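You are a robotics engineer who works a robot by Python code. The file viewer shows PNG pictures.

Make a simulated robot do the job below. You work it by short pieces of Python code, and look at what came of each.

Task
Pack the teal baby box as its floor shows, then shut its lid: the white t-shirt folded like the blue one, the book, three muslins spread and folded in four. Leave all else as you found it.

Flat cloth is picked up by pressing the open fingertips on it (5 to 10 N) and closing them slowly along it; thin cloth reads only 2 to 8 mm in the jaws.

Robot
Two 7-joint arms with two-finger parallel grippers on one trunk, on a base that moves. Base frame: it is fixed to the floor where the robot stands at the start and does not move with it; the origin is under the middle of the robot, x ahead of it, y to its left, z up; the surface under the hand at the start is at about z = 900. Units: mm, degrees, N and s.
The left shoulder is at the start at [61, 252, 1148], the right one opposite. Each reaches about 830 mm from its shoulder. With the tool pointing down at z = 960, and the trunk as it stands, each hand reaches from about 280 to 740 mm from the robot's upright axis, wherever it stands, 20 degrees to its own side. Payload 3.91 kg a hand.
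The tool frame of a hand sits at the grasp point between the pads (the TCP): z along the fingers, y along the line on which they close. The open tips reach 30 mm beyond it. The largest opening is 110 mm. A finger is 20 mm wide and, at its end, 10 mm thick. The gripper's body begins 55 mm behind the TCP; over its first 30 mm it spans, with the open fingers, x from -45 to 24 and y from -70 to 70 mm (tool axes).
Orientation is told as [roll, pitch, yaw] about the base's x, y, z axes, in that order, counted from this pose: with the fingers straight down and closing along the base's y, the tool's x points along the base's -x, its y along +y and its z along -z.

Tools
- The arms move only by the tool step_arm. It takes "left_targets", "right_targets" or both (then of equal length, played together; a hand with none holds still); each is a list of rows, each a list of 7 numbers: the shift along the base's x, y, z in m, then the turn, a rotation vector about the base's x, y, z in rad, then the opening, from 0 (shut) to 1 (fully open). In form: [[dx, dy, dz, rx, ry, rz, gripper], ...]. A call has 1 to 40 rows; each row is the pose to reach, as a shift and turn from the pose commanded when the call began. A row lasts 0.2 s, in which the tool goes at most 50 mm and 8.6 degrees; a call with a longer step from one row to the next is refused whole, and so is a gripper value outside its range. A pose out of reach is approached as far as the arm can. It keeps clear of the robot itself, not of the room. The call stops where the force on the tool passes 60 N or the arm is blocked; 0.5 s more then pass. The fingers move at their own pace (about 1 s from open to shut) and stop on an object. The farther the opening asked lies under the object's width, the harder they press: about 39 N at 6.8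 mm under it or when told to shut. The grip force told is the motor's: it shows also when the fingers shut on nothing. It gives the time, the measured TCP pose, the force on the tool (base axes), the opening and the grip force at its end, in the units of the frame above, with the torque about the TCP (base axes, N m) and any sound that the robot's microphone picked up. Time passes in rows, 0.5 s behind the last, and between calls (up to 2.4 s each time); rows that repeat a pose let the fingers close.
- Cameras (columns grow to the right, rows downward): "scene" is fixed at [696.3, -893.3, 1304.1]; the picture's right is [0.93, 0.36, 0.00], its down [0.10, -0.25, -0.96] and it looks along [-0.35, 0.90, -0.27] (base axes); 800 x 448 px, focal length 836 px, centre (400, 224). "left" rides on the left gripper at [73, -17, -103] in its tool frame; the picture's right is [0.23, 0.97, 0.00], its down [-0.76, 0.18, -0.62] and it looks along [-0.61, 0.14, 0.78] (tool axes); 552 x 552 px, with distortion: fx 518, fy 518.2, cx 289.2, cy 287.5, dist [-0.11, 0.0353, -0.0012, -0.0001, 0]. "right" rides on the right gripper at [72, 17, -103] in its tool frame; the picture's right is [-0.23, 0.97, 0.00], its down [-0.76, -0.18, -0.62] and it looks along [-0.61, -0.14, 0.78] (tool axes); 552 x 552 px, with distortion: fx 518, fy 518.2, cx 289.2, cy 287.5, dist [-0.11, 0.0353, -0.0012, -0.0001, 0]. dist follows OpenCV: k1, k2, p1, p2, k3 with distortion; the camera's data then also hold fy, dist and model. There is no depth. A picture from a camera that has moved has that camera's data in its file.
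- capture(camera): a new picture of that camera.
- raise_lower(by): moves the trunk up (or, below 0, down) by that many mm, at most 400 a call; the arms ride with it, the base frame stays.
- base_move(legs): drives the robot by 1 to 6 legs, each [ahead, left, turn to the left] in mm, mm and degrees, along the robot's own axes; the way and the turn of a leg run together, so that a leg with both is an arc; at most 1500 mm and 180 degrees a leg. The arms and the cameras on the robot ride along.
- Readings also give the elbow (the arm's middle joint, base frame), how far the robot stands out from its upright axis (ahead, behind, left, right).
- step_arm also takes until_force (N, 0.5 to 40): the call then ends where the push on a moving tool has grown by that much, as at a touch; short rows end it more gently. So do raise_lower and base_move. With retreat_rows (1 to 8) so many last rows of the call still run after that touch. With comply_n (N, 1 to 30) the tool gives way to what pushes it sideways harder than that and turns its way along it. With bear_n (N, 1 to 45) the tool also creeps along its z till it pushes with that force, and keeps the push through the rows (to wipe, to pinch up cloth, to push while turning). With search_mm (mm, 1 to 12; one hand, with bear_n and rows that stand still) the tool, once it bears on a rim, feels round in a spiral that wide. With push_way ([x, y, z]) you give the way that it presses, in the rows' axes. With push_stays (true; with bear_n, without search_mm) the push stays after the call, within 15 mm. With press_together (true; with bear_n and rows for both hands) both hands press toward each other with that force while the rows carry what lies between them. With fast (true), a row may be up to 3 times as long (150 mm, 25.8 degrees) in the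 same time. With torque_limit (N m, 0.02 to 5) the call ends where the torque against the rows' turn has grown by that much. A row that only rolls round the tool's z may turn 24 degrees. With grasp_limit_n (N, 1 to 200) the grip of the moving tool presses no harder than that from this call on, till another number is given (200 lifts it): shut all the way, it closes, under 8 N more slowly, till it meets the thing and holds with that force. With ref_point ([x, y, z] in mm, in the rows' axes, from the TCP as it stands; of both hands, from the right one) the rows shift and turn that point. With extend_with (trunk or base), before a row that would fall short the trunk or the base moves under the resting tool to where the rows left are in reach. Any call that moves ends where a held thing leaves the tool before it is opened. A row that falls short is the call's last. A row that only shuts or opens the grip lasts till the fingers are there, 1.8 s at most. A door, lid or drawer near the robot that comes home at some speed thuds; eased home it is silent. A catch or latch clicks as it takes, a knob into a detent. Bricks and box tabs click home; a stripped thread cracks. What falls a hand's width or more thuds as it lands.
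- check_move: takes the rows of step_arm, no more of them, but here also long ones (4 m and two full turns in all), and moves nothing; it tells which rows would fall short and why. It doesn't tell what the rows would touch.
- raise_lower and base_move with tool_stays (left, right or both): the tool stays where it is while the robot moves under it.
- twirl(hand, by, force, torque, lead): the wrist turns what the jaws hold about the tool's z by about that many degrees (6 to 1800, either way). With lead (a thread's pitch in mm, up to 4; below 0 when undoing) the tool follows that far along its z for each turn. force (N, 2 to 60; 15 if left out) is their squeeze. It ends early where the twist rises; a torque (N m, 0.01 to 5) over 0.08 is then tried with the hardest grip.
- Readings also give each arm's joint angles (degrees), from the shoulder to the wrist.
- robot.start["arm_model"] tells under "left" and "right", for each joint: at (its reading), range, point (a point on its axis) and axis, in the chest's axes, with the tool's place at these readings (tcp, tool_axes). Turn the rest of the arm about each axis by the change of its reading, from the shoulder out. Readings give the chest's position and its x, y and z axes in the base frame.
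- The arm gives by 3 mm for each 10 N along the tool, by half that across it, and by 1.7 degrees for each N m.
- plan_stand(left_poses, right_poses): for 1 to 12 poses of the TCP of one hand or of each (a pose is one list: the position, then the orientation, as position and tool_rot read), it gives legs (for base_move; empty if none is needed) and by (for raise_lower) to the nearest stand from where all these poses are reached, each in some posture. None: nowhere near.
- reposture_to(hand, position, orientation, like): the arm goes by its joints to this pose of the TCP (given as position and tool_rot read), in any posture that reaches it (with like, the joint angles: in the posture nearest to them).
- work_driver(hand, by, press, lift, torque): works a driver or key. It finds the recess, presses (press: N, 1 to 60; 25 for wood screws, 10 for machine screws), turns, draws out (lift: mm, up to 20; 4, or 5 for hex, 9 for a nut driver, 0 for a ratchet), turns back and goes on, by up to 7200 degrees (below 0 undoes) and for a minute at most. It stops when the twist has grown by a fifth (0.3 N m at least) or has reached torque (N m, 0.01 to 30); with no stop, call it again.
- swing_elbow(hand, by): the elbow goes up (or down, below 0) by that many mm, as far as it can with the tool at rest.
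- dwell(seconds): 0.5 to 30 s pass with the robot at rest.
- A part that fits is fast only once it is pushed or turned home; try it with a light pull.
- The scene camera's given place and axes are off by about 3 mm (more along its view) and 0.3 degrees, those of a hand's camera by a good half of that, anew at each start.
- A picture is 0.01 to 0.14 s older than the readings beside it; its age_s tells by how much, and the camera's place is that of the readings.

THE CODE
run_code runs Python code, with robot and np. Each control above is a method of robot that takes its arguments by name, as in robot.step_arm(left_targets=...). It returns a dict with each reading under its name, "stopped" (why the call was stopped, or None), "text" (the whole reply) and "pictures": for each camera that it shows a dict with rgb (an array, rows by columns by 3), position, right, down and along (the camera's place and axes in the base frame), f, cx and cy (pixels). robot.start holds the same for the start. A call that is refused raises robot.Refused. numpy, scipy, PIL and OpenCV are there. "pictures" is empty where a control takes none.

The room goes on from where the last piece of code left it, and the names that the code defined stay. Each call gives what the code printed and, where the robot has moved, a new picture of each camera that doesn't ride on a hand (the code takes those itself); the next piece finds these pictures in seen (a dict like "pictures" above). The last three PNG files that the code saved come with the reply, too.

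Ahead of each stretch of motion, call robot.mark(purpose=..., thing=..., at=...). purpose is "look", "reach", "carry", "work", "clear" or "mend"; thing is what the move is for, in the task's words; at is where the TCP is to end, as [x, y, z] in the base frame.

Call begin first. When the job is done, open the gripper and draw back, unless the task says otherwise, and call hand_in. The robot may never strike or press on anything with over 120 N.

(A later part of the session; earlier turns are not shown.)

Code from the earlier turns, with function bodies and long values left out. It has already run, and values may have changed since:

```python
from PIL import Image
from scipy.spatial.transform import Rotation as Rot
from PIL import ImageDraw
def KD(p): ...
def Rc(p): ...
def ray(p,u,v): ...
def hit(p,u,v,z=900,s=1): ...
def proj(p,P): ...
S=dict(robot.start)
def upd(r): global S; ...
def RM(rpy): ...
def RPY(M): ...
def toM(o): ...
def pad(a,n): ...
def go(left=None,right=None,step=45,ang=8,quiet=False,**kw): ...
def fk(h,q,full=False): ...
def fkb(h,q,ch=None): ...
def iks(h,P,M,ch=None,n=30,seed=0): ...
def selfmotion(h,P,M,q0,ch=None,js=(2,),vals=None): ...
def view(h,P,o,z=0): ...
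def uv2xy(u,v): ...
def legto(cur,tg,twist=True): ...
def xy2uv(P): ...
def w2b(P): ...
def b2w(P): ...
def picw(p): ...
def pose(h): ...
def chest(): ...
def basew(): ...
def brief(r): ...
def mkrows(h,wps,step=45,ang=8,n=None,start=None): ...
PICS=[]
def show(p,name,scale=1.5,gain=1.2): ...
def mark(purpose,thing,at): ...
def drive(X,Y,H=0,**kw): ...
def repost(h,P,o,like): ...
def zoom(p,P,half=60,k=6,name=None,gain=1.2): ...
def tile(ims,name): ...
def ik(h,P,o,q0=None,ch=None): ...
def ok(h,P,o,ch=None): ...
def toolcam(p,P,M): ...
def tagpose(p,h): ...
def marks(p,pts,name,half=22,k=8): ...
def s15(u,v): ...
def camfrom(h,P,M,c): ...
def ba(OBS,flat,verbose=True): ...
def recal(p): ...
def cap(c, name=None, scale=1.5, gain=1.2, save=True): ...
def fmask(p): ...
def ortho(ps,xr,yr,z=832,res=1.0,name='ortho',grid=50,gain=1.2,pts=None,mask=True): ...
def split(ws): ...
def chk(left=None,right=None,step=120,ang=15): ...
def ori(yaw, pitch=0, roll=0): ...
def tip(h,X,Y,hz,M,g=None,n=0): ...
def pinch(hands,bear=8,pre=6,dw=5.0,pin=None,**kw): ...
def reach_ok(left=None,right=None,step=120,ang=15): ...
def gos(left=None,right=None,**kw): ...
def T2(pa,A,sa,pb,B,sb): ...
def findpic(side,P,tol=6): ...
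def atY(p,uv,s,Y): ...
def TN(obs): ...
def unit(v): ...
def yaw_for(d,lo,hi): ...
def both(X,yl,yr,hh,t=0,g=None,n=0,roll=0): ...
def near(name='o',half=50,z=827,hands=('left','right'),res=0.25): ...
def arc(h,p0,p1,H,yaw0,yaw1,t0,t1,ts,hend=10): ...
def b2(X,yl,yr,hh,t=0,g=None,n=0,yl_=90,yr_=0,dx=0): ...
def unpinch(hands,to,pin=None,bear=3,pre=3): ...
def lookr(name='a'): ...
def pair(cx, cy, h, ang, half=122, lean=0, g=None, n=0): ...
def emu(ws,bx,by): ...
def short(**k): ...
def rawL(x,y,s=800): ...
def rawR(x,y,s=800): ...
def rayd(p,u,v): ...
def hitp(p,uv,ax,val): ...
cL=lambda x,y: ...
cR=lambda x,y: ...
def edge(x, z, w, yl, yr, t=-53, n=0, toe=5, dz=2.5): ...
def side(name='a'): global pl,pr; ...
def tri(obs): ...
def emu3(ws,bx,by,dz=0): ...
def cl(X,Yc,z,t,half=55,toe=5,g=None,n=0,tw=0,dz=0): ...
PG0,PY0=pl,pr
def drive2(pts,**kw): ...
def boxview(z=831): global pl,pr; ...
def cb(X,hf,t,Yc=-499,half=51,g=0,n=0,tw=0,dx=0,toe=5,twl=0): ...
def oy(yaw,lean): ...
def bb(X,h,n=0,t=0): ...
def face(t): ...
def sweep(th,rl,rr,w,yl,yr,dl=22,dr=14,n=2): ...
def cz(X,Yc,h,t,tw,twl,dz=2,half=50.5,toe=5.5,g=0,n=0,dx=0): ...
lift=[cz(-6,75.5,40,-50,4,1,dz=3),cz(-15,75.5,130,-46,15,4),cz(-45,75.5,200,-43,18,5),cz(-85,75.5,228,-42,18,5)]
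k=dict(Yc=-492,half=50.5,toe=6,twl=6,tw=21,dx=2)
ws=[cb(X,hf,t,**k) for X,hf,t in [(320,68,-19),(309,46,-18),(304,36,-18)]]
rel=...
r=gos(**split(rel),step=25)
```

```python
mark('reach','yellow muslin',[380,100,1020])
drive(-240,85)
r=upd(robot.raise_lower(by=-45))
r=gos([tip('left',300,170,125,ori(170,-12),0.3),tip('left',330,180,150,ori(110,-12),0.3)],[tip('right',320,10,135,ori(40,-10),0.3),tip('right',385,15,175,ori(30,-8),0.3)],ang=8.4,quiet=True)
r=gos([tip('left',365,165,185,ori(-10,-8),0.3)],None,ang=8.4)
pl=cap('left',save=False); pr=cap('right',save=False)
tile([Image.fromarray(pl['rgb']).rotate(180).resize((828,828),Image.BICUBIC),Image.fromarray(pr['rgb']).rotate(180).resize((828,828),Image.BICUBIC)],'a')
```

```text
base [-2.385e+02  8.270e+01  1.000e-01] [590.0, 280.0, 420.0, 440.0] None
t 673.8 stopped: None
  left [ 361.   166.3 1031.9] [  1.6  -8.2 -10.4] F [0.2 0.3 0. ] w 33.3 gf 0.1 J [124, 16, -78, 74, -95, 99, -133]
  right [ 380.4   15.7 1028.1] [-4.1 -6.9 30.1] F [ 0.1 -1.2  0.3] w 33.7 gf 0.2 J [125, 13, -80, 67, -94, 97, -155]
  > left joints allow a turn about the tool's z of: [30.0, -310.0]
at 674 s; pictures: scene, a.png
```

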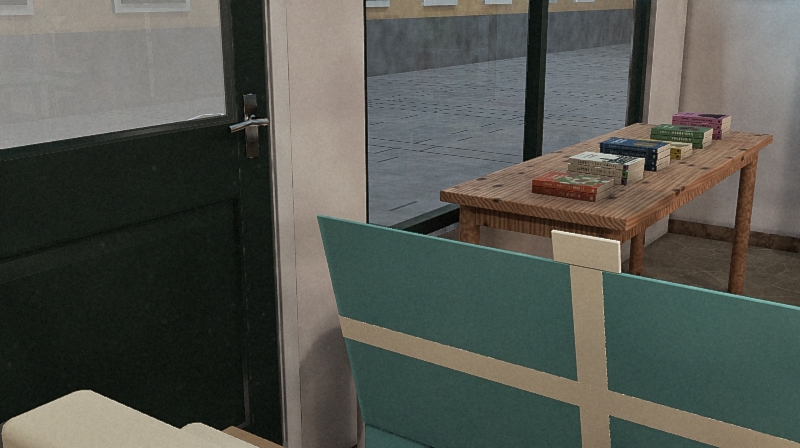

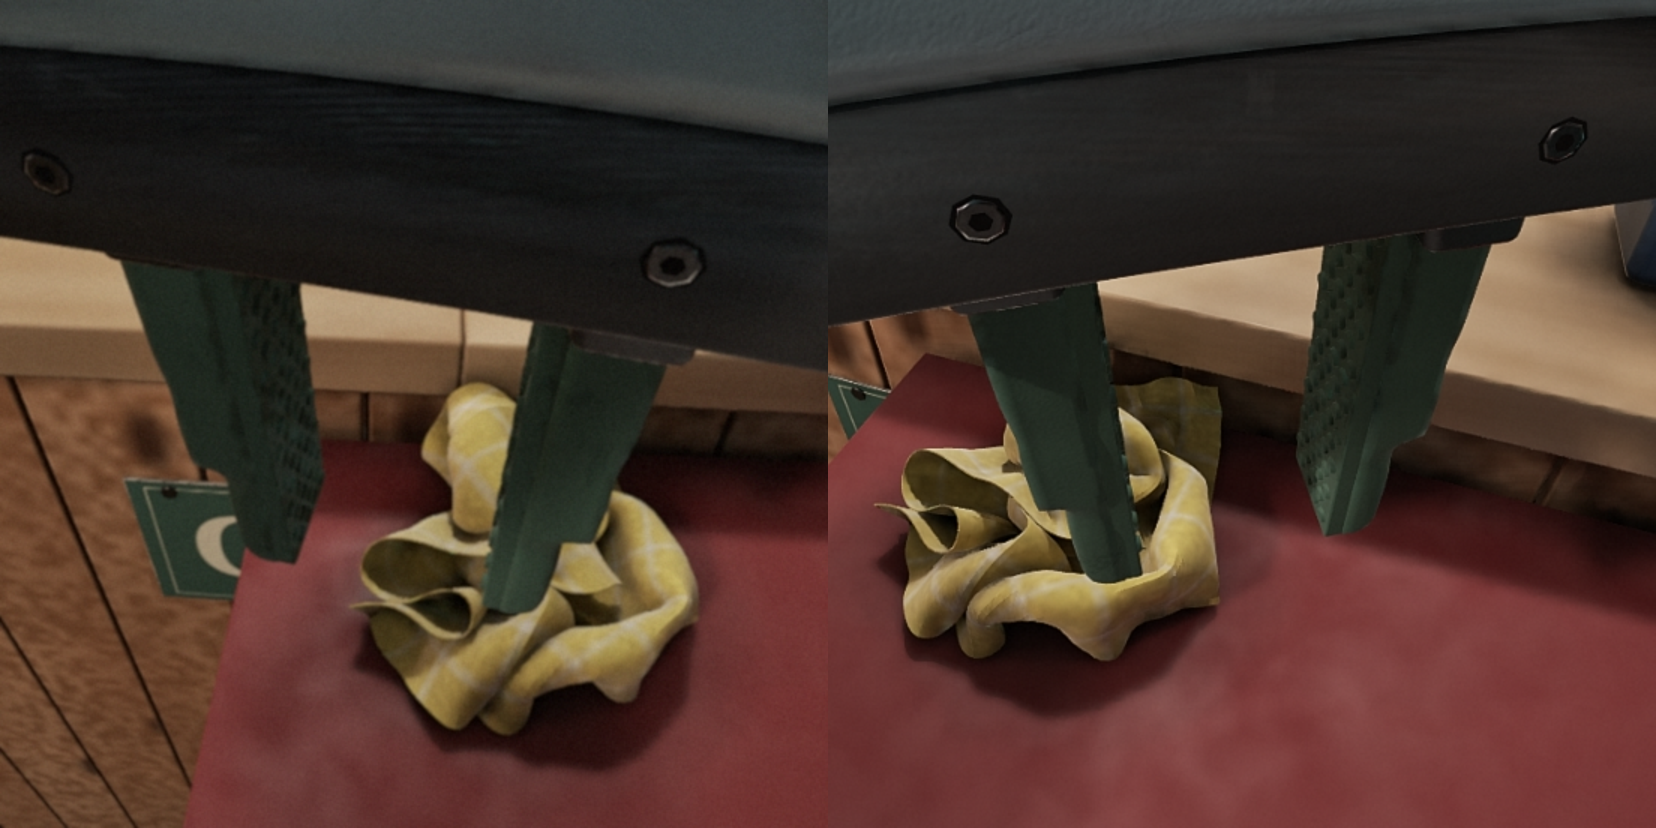

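```python
def enl(p,box,name,s=5,g=1.6,rot=180):
    I=Image.fromarray(np.clip(255*(p['rgb']/255.)**(1/g),0,255).astype(np.uint8)).rotate(rot).crop(box); I=I.resize((I.width*s,I.height*s),Image.LANCZOS); I.save(name+'.png')
enl(pl,(220,240,480,510),'l',4); enl(pr,(10,230,290,460),'r',4)
PYl,PYr=pl,pr
# the earlier view from the right of the heap
cands=[(i,p['position'].round(0)) for i,p in enumerate(PICS) if p['position'][0]>280 and p['position'][1]>-120 and p['side']=='left'][-12:]; print(cands)
```

```text
[(149, array([283.,  42., 980.])), (151, array([ 280.,   43., 1031.])), (162, array([ 373.,   94., 1147.])), (164, array([318.,  40., 966.])), (166, array([326.,  34., 948.])), (168, array([335.,  35., 959.])), (169, array([329.,  32., 952.])), (201, array([381., -81., 962.])), (202, array([377., -72., 926.])), (205, array([312.,  69., 952.])), (207, array([ 294.,  121., 1185.])), (215, array([367.,  62., 948.]))]
at 674 s; pictures: l.png, r.png
```

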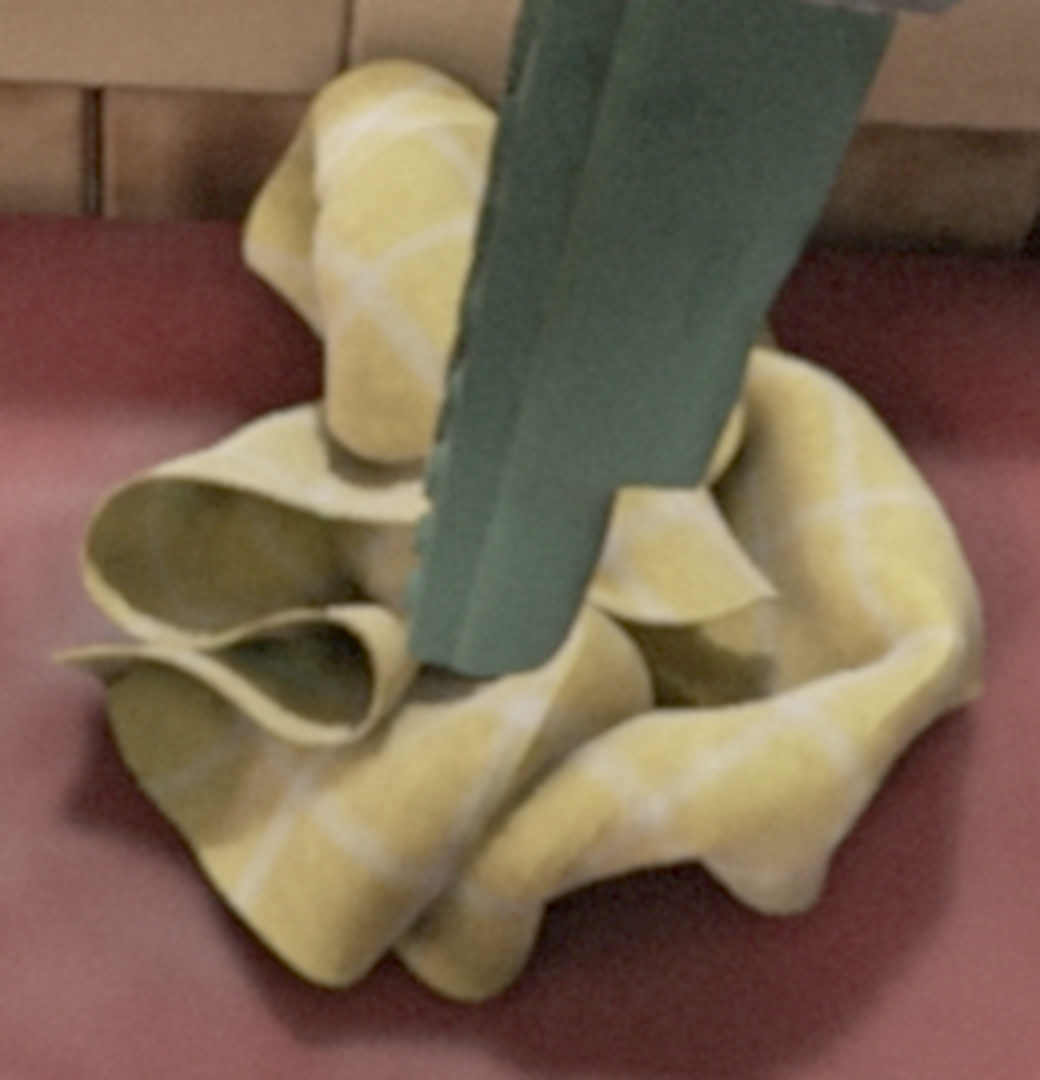

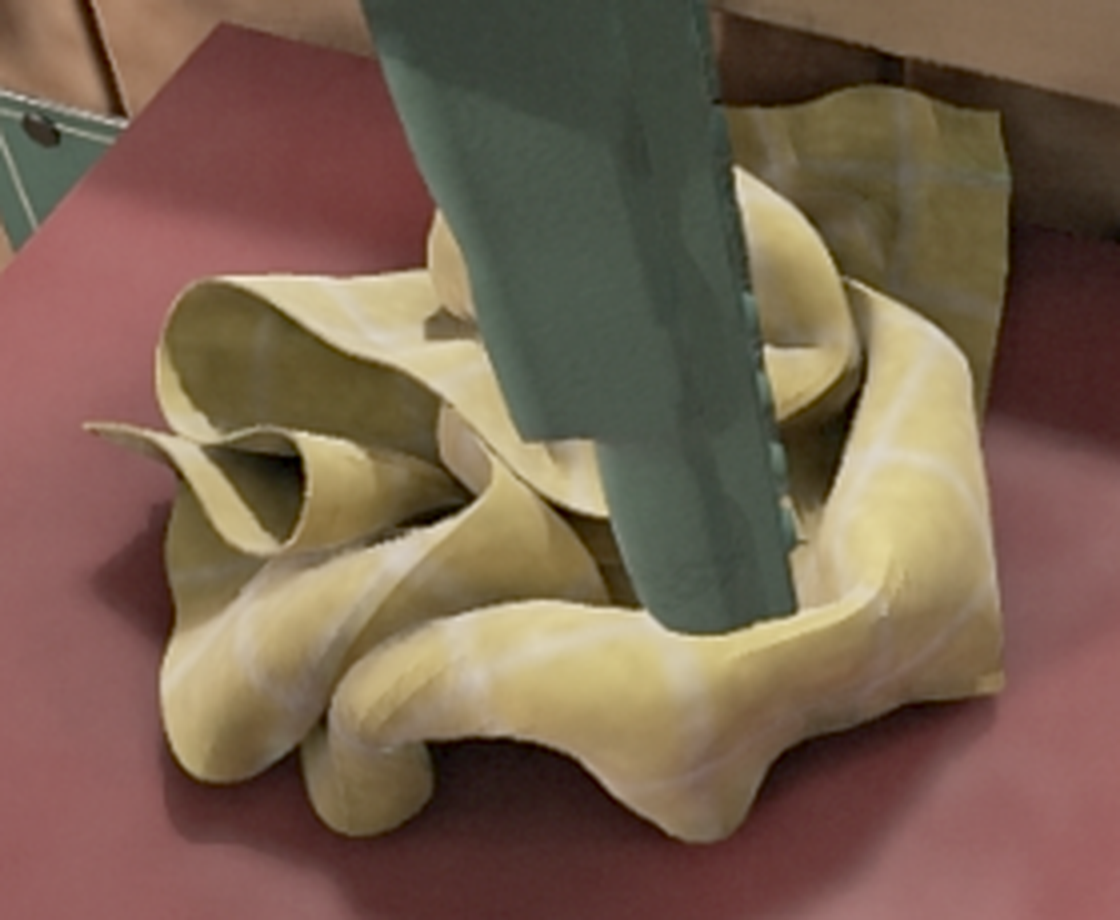

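```python
def tri2(obs):
    # obs: (pic,u,v); right-hand pictures are shifted into the left hand's frame
    A=np.zeros((3,3)); b=np.zeros(3); rs=[]
    for p,u,v in obs:
        o_,d=ray(p,u,v); d=d/np.linalg.norm(d); o_=o_-(np.array([3,0,6.]) if p['side']=='right' else 0)
        Q=np.eye(3)-np.outer(d,d); A+=Q; b+=Q@o_; rs.append((o_,Q))
    X=np.linalg.solve(A,b); return X.round(1),[round(float(np.linalg.norm(Q@(X-o_))),1) for o_,Q in rs]
fl=lambda x,y:(PYl,551-(220+x/4-.4),551-(240+y/4-.4)); fr=lambda x,y:(PYr,551-(10+x/4-.4),551-(230+y/4-.4))
print('P',tri2([fl(52,658),fr(83,427)]))
print('loop1',tri2([fl(330,742),fr(268,555)]),'loop2',tri2([fl(85,550),fr(157,370)]))
print([(i,p['side'],p['position'].round(0)) for i,p in enumerate(PICS) if 194<i<204])
enl(PICS[198],(0,220,260,460),'r',4); enl(PICS[201],(0,0,200,330),'l',3)
```

```text
P (array([448.1, 185. , 850.9]), [1.8, 1.8])
loop1 (array([435.6, 143.2, 851.9]), [1.6, 1.6]) loop2 (array([464.6, 181. , 851.9]), [4.2, 4.2])
[(195, 'right', array([ 257., -625., 1016.])), (196, 'left', array([ 279., -349., 1079.])), (197, 'right', array([ 214., -631., 1069.])), (198, 'left', array([ 277.,  -14., 1081.])), (199, 'right', array([ 227., -148., 1096.])), (200, 'right', array([391., -90., 988.])), (201, 'left', array([381., -81., 962.])), (202, 'left', array([377., -72., 926.])), (203, 'left', array([ 202.,    3., 1228.]))]
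at 674 s; pictures: r.png, l.png
```

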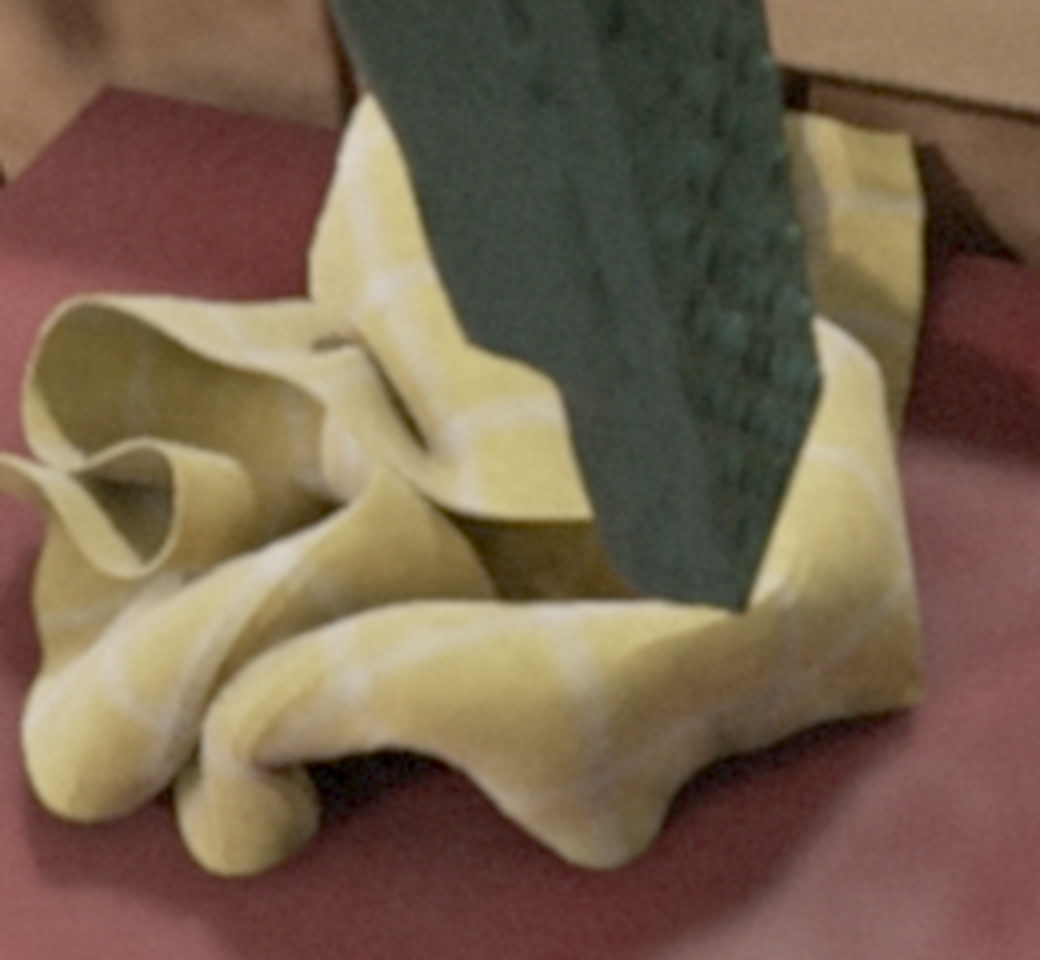

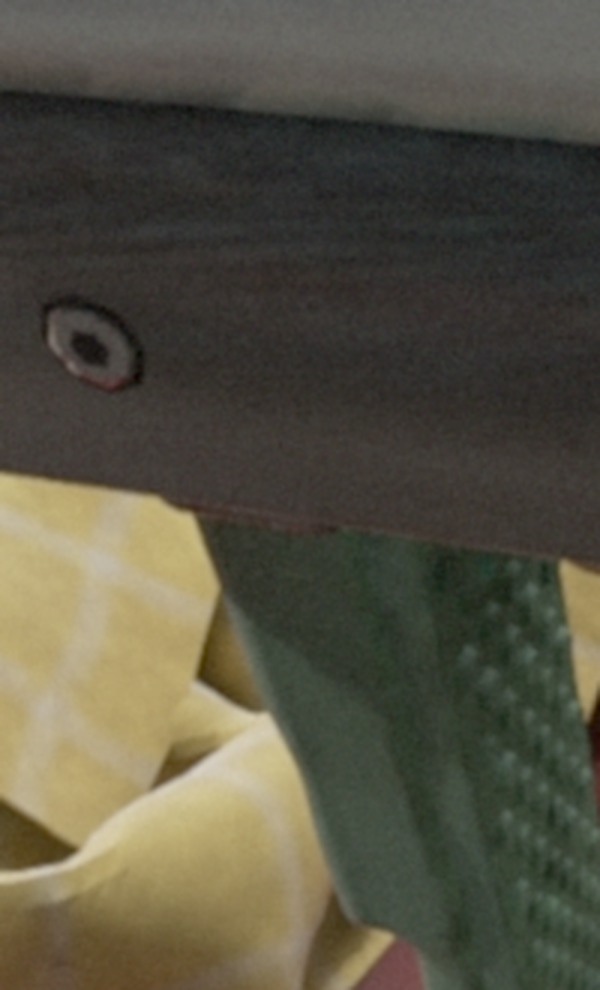

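```python
p,u,v=fl(777,597)
Qs=[hit(p,u,v,z,1) for z in (835,842,849,856,863)]; print(np.round(Qs,1))
ims=[]
for q in (PICS[201],PICS[202],PY0,PICS[198]):
    off=np.array([3,0,6.]) if q['side']=='right' else 0
    uv=proj(q,np.array(Qs)+off); c=uv[2]; R_=60 if q is not PY0 else 35
    I=Image.fromarray(np.clip(255*(q['rgb']/255.)**(1/1.5),0,255).astype(np.uint8)).crop((int(c[0])-R_,int(c[1])-R_,int(c[0])+R_,int(c[1])+R_)); s=420/(2*R_); I=I.resize((420,420),Image.LANCZOS); d=ImageDraw.Draw(I)
    for k,(a,b) in enumerate(uv):
        x,y=(a+.5-int(c[0])+R_)*s,(b+.5-int(c[1])+R_)*s; d.ellipse([x-3,y-3,x+3,y+3],outline=(255,0,0) if k else (0,0,255))
    ims.append(I.rotate(180))
tile(ims,'a')
```

```text
[[478.3  66.5 835. ]
 [473.3  68.9 842. ]
 [468.3  71.3 849. ]
 [463.4  73.8 856. ]
 [458.4  76.2 863. ]]
at 674 s; pictures: a.png
```

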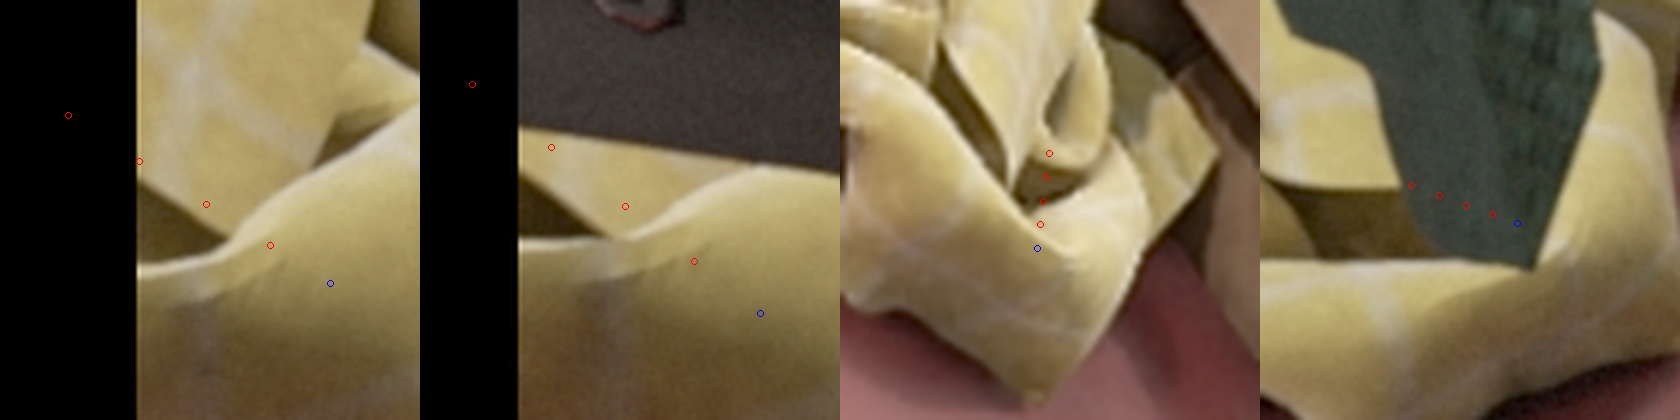

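```python
mark('reach','yellow muslin',[444,183,900])
r=gos([tip('left',410,185,130,ori(40,-10),0.22),tip('left',444,184,62,ori(90,-10),0.2)],[tip('right',370,-25,170,ori(30,-8),0.3)],ang=8.4)
o=near('o',half=45,z=851,res=0.15,hands=('left',)); show(o['left'],'a',1.6,1.4)
```

```text
t 676.6 stopped: None
  left [439.7 183.1 909.9] [-9.9  0.5 90.1] F [0.3 0.4 0.2] w 22.2 gf 0.1 J [113, 10, -79, 53, -106, 86, -47]
  right [ 366.1  -25.1 1023.4] [-4.1 -7.2 30.5] F [ 0.1 -1.1  0.1] w 33.7 gf 0.1 J [124, 21, -80, 77, -94, 97, -154]
  > left joints allow a turn about the tool's z of: [120.0, -240.0]
  > right joints allow a turn about the tool's z of: [330.0, -10.0]
at 677 s; pictures: scene, o.png, a.png
```

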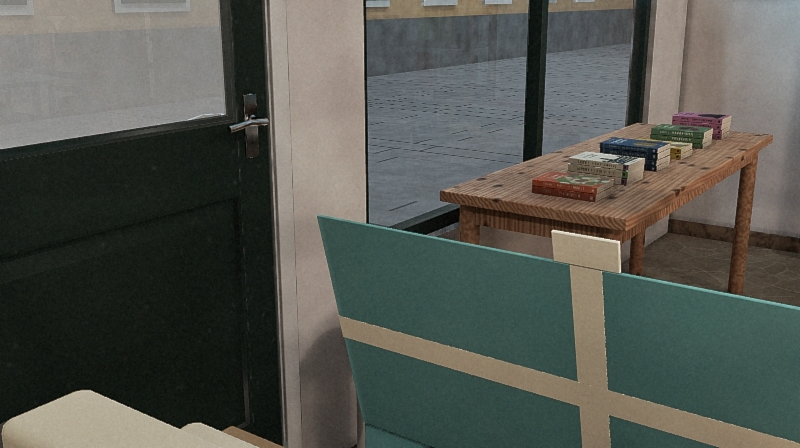

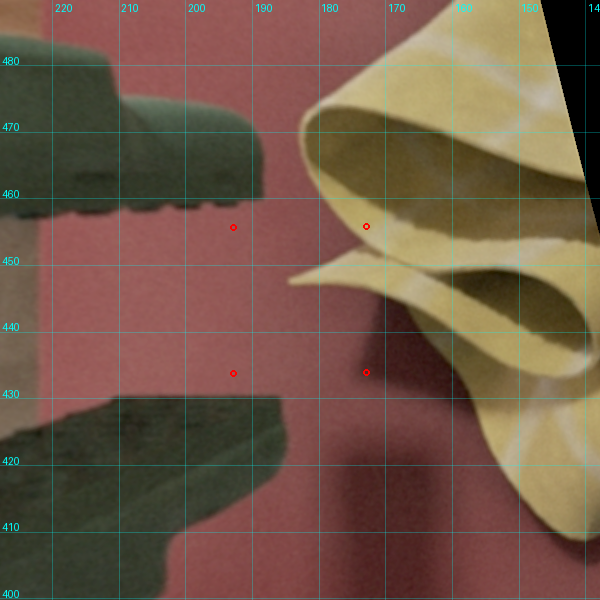

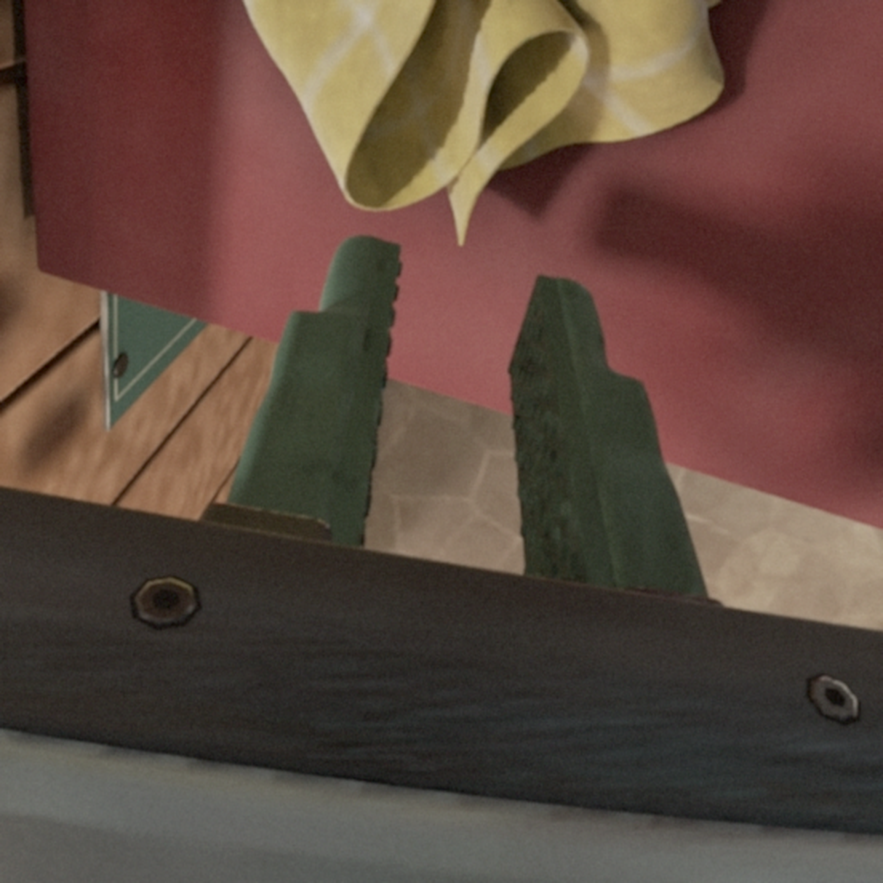

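```python
L=[tip('left',444.5,183,40,ori(90,-8),0.165,2),tip('left',446.5,182,15,ori(90,-8),0.165,3),tip('left',447,182,15,ori(90,-8),0,2),tip('left',447,182,15,ori(90,-8),0,2)]
r=gos(L,None,grasp_limit_n=28)
assert S['left_width']>1.2
mark('work','yellow muslin',[290,190,950])
L=[tip('left',425,195,45,ori(88,-6),0),tip('left',360,205,80,ori(100,-3),0),tip('left',290,195,105,ori(115,0),0)]
r=gos(L,[tip('right',340,20,170,ori(20,-5),0.3)],step=20)
pl=cap('left',save=False); pr=cap('right',save=False)
tile([Image.fromarray(pl['rgb']).rotate(180).resize((828,828),Image.BICUBIC),Image.fromarray(pr['rgb']).rotate(180).resize((828,828),Image.BICUBIC)],'a')
```

```text
t 679.5 stopped: None
  left [442.  182.2 863. ] [-7.8 -0.2 90.1] F [0.2 0.4 0.2] w 1.5 gf 23.8 J [109, 7, -80, 46, -107, 83, -51]
  right [ 366.   -25.1 1023.5] [-4.1 -7.2 30.5] F [ 0.  -1.2  0.1] w 33.7 gf 0.0 J [124, 21, -80, 77, -94, 97, -154]
  > left_mean force: [0.29, -0.29, 0.11]
  > right_mean force: [-1.01, 0.22, 0.09]
  > left joints allow a turn about the tool's z of: [120.0, -230.0]
t 682.1 stopped: None
  left [290.5 195.7 953. ] [ -0.2   0.  114.8] F [0.4 0.4 0.3] w 1.5 gf 23.6 J [114, 26, -77, 93, -94, 100, 0]
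  right [ 337.9   19.9 1024.4] [-1.5 -4.6 20.2] F [-0.1 -1.1  0.2] w 33.7 gf 0.1 J [124, 16, -79, 77, -91, 100, -138]
  > left joints allow a turn about the tool's z of: [170.0, -170.0]
  > right joints allow a turn about the tool's z of: [310.0, -30.0]
at 683 s; pictures: scene, a.png
```

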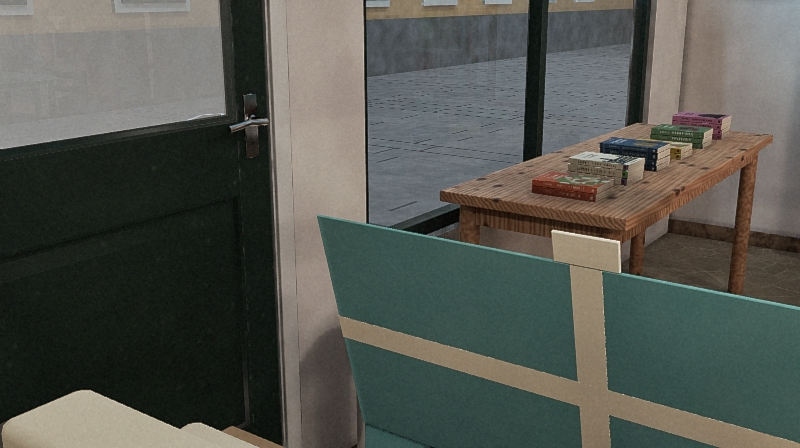

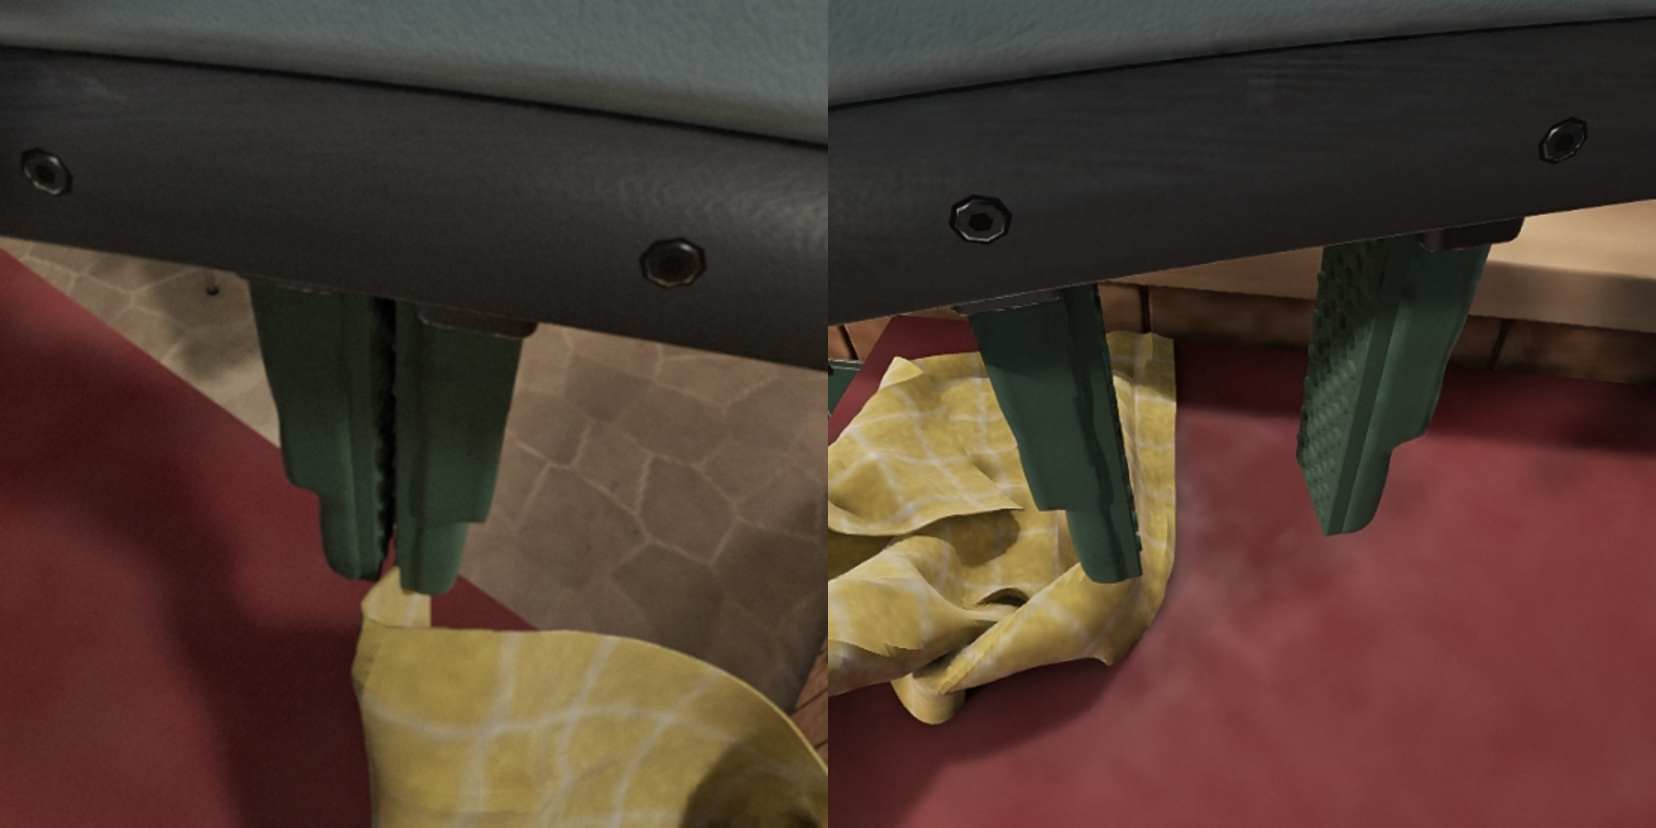

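```python
prA=pr
Qa=(551-(1022-828)/1.5,551-511/1.5)
print([hit(prA,*Qa,z,1).round(0) for z in (835,845,855)])
mark('reach','yellow muslin',[440,40,920])
r=gos(None,[tip('right',430,45,85,ori(8,-8,30),0.3)])
pr=cap('right',save=False); prB=pr
enl(prA,(0,200,260,500),'l',4,1.4); enl(prB,(0,152,400,552),'r',3,1.4)
```

```text
[array([441., 121., 835.]), array([435., 117., 845.]), array([428., 114., 855.])]
t 683.8 stopped: None
  left [290.3 195.6 953. ] [ -0.3   0.  114.8] F [0.5 0.4 0. ] w 1.5 gf 23.6 J [114, 26, -77, 93, -94, 100, 0]
  right [426.6  30.  934.6] [ 28.9 -11.6   6.9] F [-0.1 -1.2  0.1] w 33.7 gf 0.1 J [108, 17, -70, 60, -88, 74, -150]
  > right joints allow a turn about the tool's z of: [320.0, -20.0]
at 684 s; pictures: scene, l.png, r.png
```

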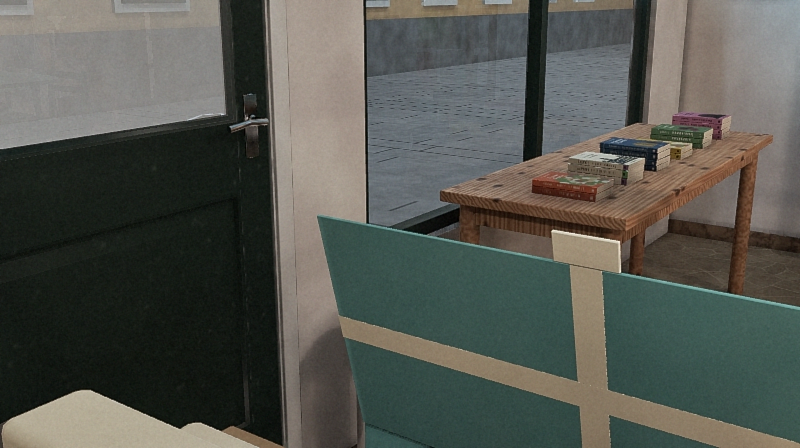

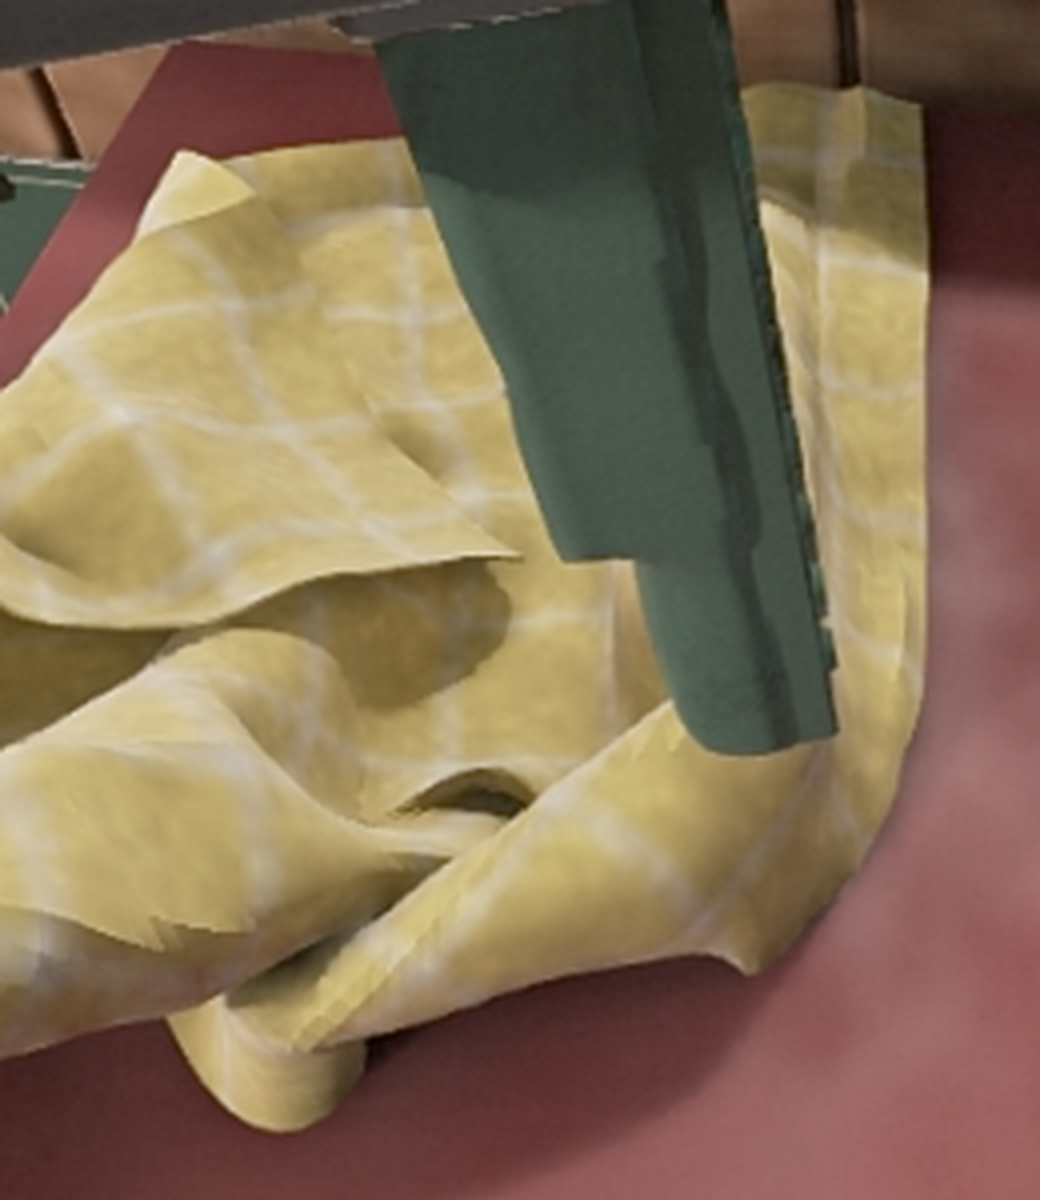

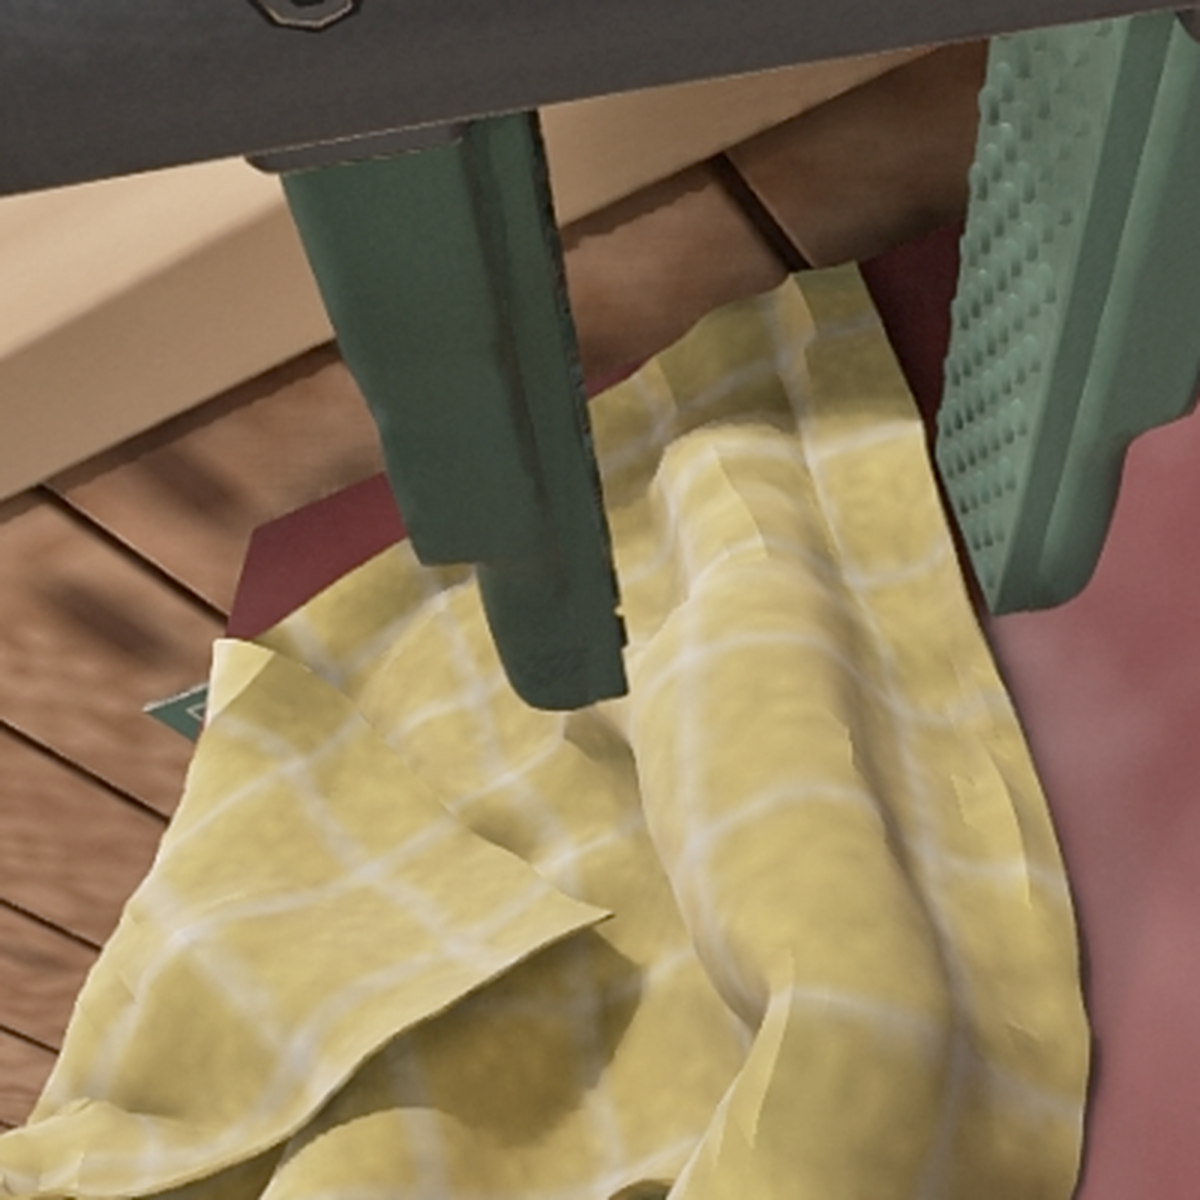

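```python
fa=lambda x,y:(prA,551-(x/4-.4),551-(200+y/4-.4)); fb=lambda x,y:(prB,551-(x/3-.33),551-(152+y/3-.33))
for nm,a,b in [('Q',(523,557),(612,914)),('x11',(368,532),(465,948)),('x12',(272,432),(372,875)),('x21',(215,560),(292,1062)),('x22',(122,412),(175,938)),('peak',(182,152),(215,640)),('ridge',(560,805),(700,1170)),('under',(450,497),(520,780)),('edge1',(925,272),(922,428))]:
    X,e=tri([fa(*a),fb(*b)]); print(nm,X.round(1),e)
```

```text
Q [446.3 123.  830. ] [0.2, 0.2]
x11 [446.2 150.3 832.2] [0.3, 0.3]
x12 [466.7 176.7 829.5] [0.2, 0.2]
x21 [423.6 162.8 853.1] [0.2, 0.2]
x22 [444.2 185.  861.5] [0.4, 0.4]
peak [513.5 207.1 852.2] [0.8, 0.8]
ridge [403.5 104.8 830. ] [2.2, 2.2]
under [465.2 140.1 831.5] [8.0, 8.0]
edge1 [532.8  68.4 816.4] [0.1, 0.1]
at 684 s; pictures: none, as the robot has not moved
```

```python
def scoop(h,xy,hz,w,yaw,lean,n=0):
    M=ori(yaw)@Rot.from_euler('x',-lean,degrees=True).as_matrix()
    c=np.array([xy[0],xy[1],hz])+w/2*M[:,1]*np.sign(M[2,1])
    return tip(h,c[0],c[1],c[2],M,w/110,n)
Q=np.array([444,121.]); e1=np.array([-0.78,0.62]); e2=np.array([0.62,0.78])
mark('reach','yellow muslin',[425,105,870])
R=[scoop('right',Q+6*e1-30*e2,55,26,-32,40),scoop('right',Q+8*e1-10*e2,22,26,-38,42)]
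r=gos(None,R)
pr=cap('right',save=False); prC=pr; enl(prC,(0,152,500,552),'r',3,1.4)
```

```text
t 685.8 stopped: None
  left [290.  195.5 953.2] [ -0.3   0.  114.8] F [0.7 0.5 0.2] w 1.5 gf 23.7 J [114, 26, -77, 93, -94, 100, 0]
  right [424.  109.8 877.1] [ 41.7  -0.2 -37.8] F [-0.3 -1.4  0.2] w 27.4 gf 0.0 J [100, 14, -74, 72, -112, 52, -87]
  > right joints allow a turn about the tool's z of: [290.0, -90.0]
at 686 s; pictures: scene, r.png
```

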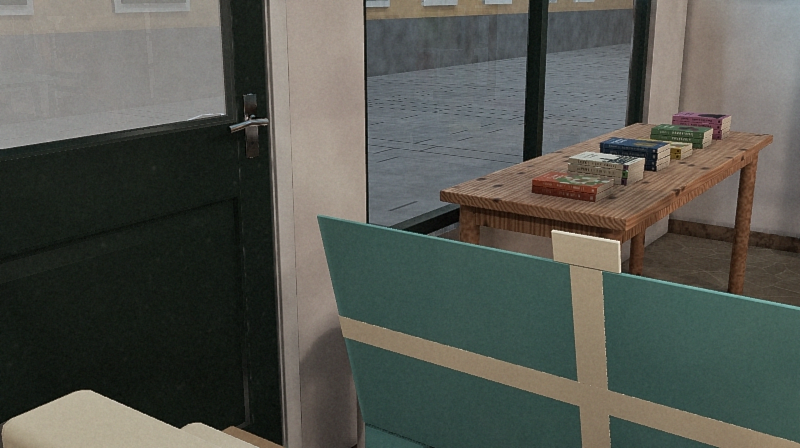

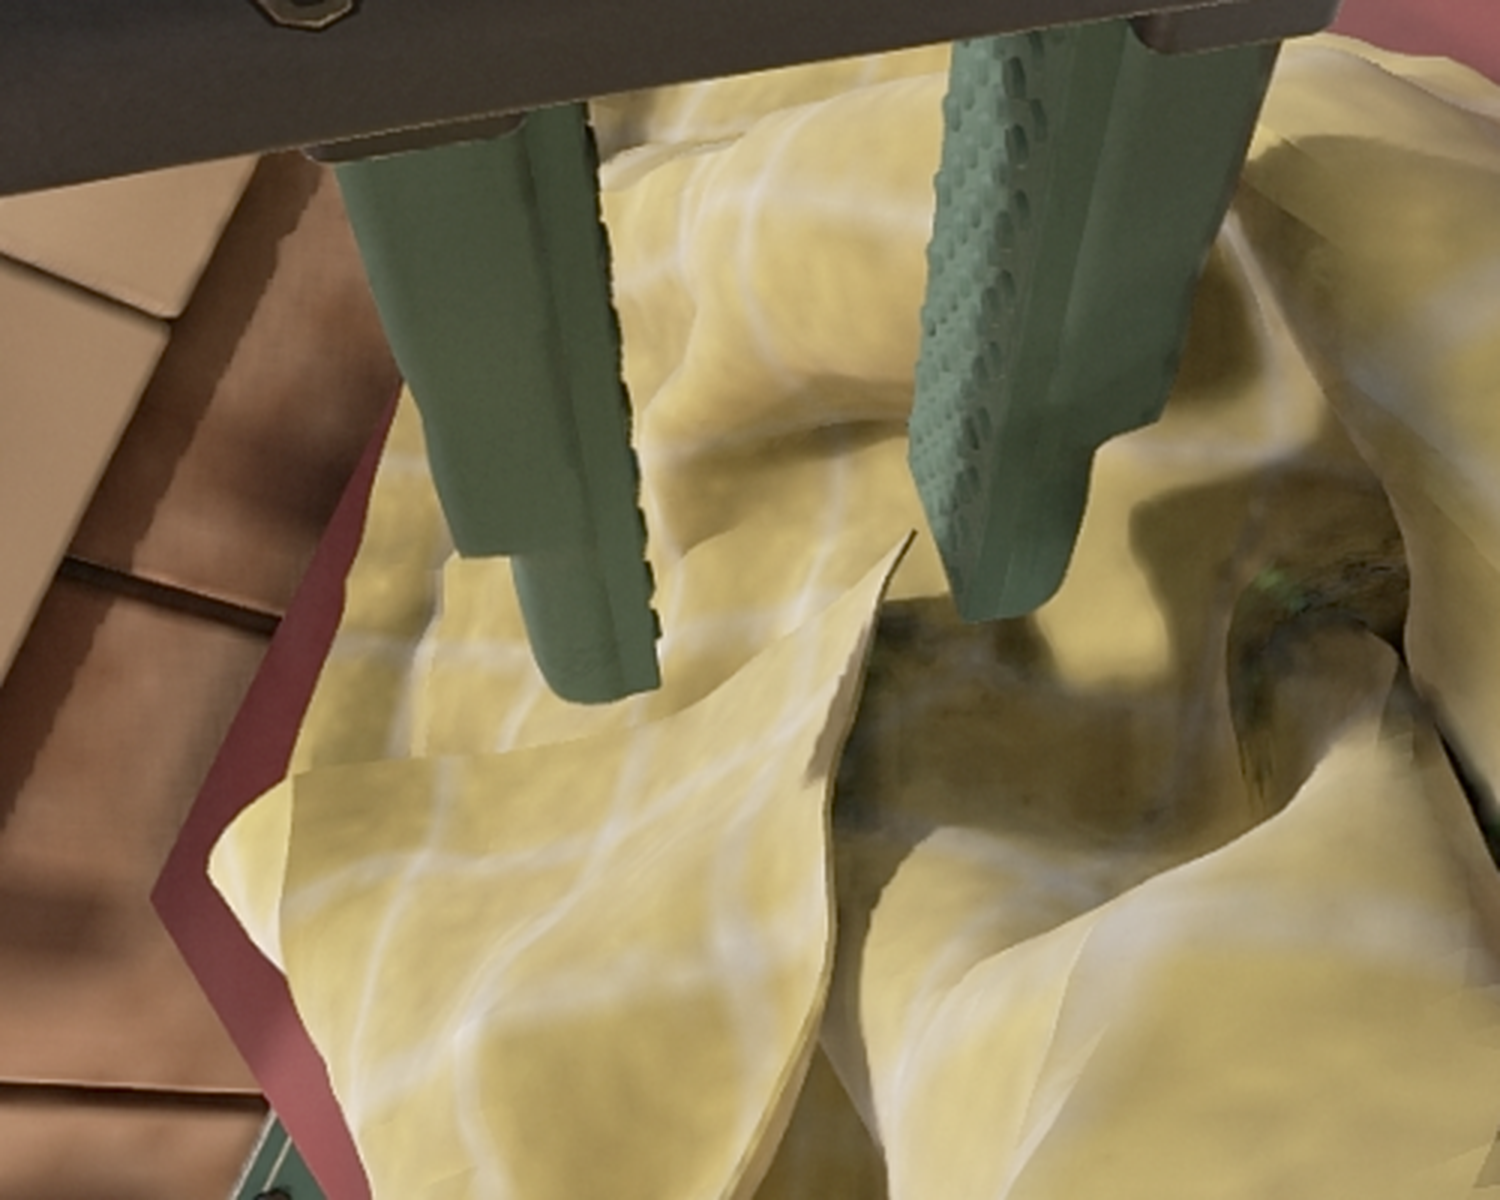

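```python
fc=lambda x,y:(prC,551-(x/3-.33),551-(152+y/3-.33))
for nm,obs in [('Q',[fa(523,557),fb(612,914),fc(913,531)]),('Qbc',[fb(612,914),fc(913,531)]),('x11',[fa(368,532),fb(465,948),fc(790,730)]),('x21',[fa(215,560),fb(292,1062),fc(735,960)]),('x22',[fa(122,412),fb(175,938),fc(465,1025)])]:
    X,e=tri(obs); print(nm,X.round(1),e)
P,M=pose('right'); lt=P+30*M[:,2]-S['right_width']/2*M[:,1]; print('lower tip',lt.round(1),(lt+10*M[:,0]).round(1),(lt-10*M[:,0]).round(1), proj(prC,np.array([lt+10*M[:,0]])), fc(962,622)[1:])
```

```text
Q [440.3 117.2 839. ] [2.2, 1.3, 1.5]
Qbc [440.7 116.1 838.7] [0.8, 0.8]
x11 [439.2 141.9 843.2] [3.0, 1.4, 1.9]
x21 [420.7 158.  857.8] [1.9, 0.7, 1.5]
x22 [440.5 178.9 866.1] [2.5, 0.8, 2.5]
lower tip [430.1 117.4 845.6] [422.2 123.5 845.6] [438.  111.3 845.6] [[231.48444986 183.01164439]] (230.6633333333333, 191.9966666666666)
at 686 s; pictures: none, as the robot has not moved
```

```python
Q=np.array([440.5,116.5])
mark('work','yellow muslin',[432,112,862])
R=[scoop('right',Q+5*e1-5*e2,14,26,-38,42,2),scoop('right',Q+5*e1-3*e2,8.5,26,-38,42,2),scoop('right',Q+5*e1+11*e2,8,26,-38,42,4)]
r=gos(None,R)
pr=cap('right',save=False); enl(pr,(100,202,450,502),'r',4,1.4)
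```

```text
t 687.7 stopped: None
  left [290.2 195.8 952.9] [ -0.3   0.  114.8] F [0.3 0.3 0.1] w 1.5 gf 24.0 J [114, 26, -77, 93, -94, 100, 0]
  right [437.2 120.4 862.5] [ 41.8   0.3 -38.3] F [-0.  -1.6  0. ] w 27.4 gf 0.1 J [99, 11, -74, 65, -111, 50, -90]
  > right joints allow a turn about the tool's z of: [290.0, -80.0]
at 688 s; pictures: scene, r.png
```

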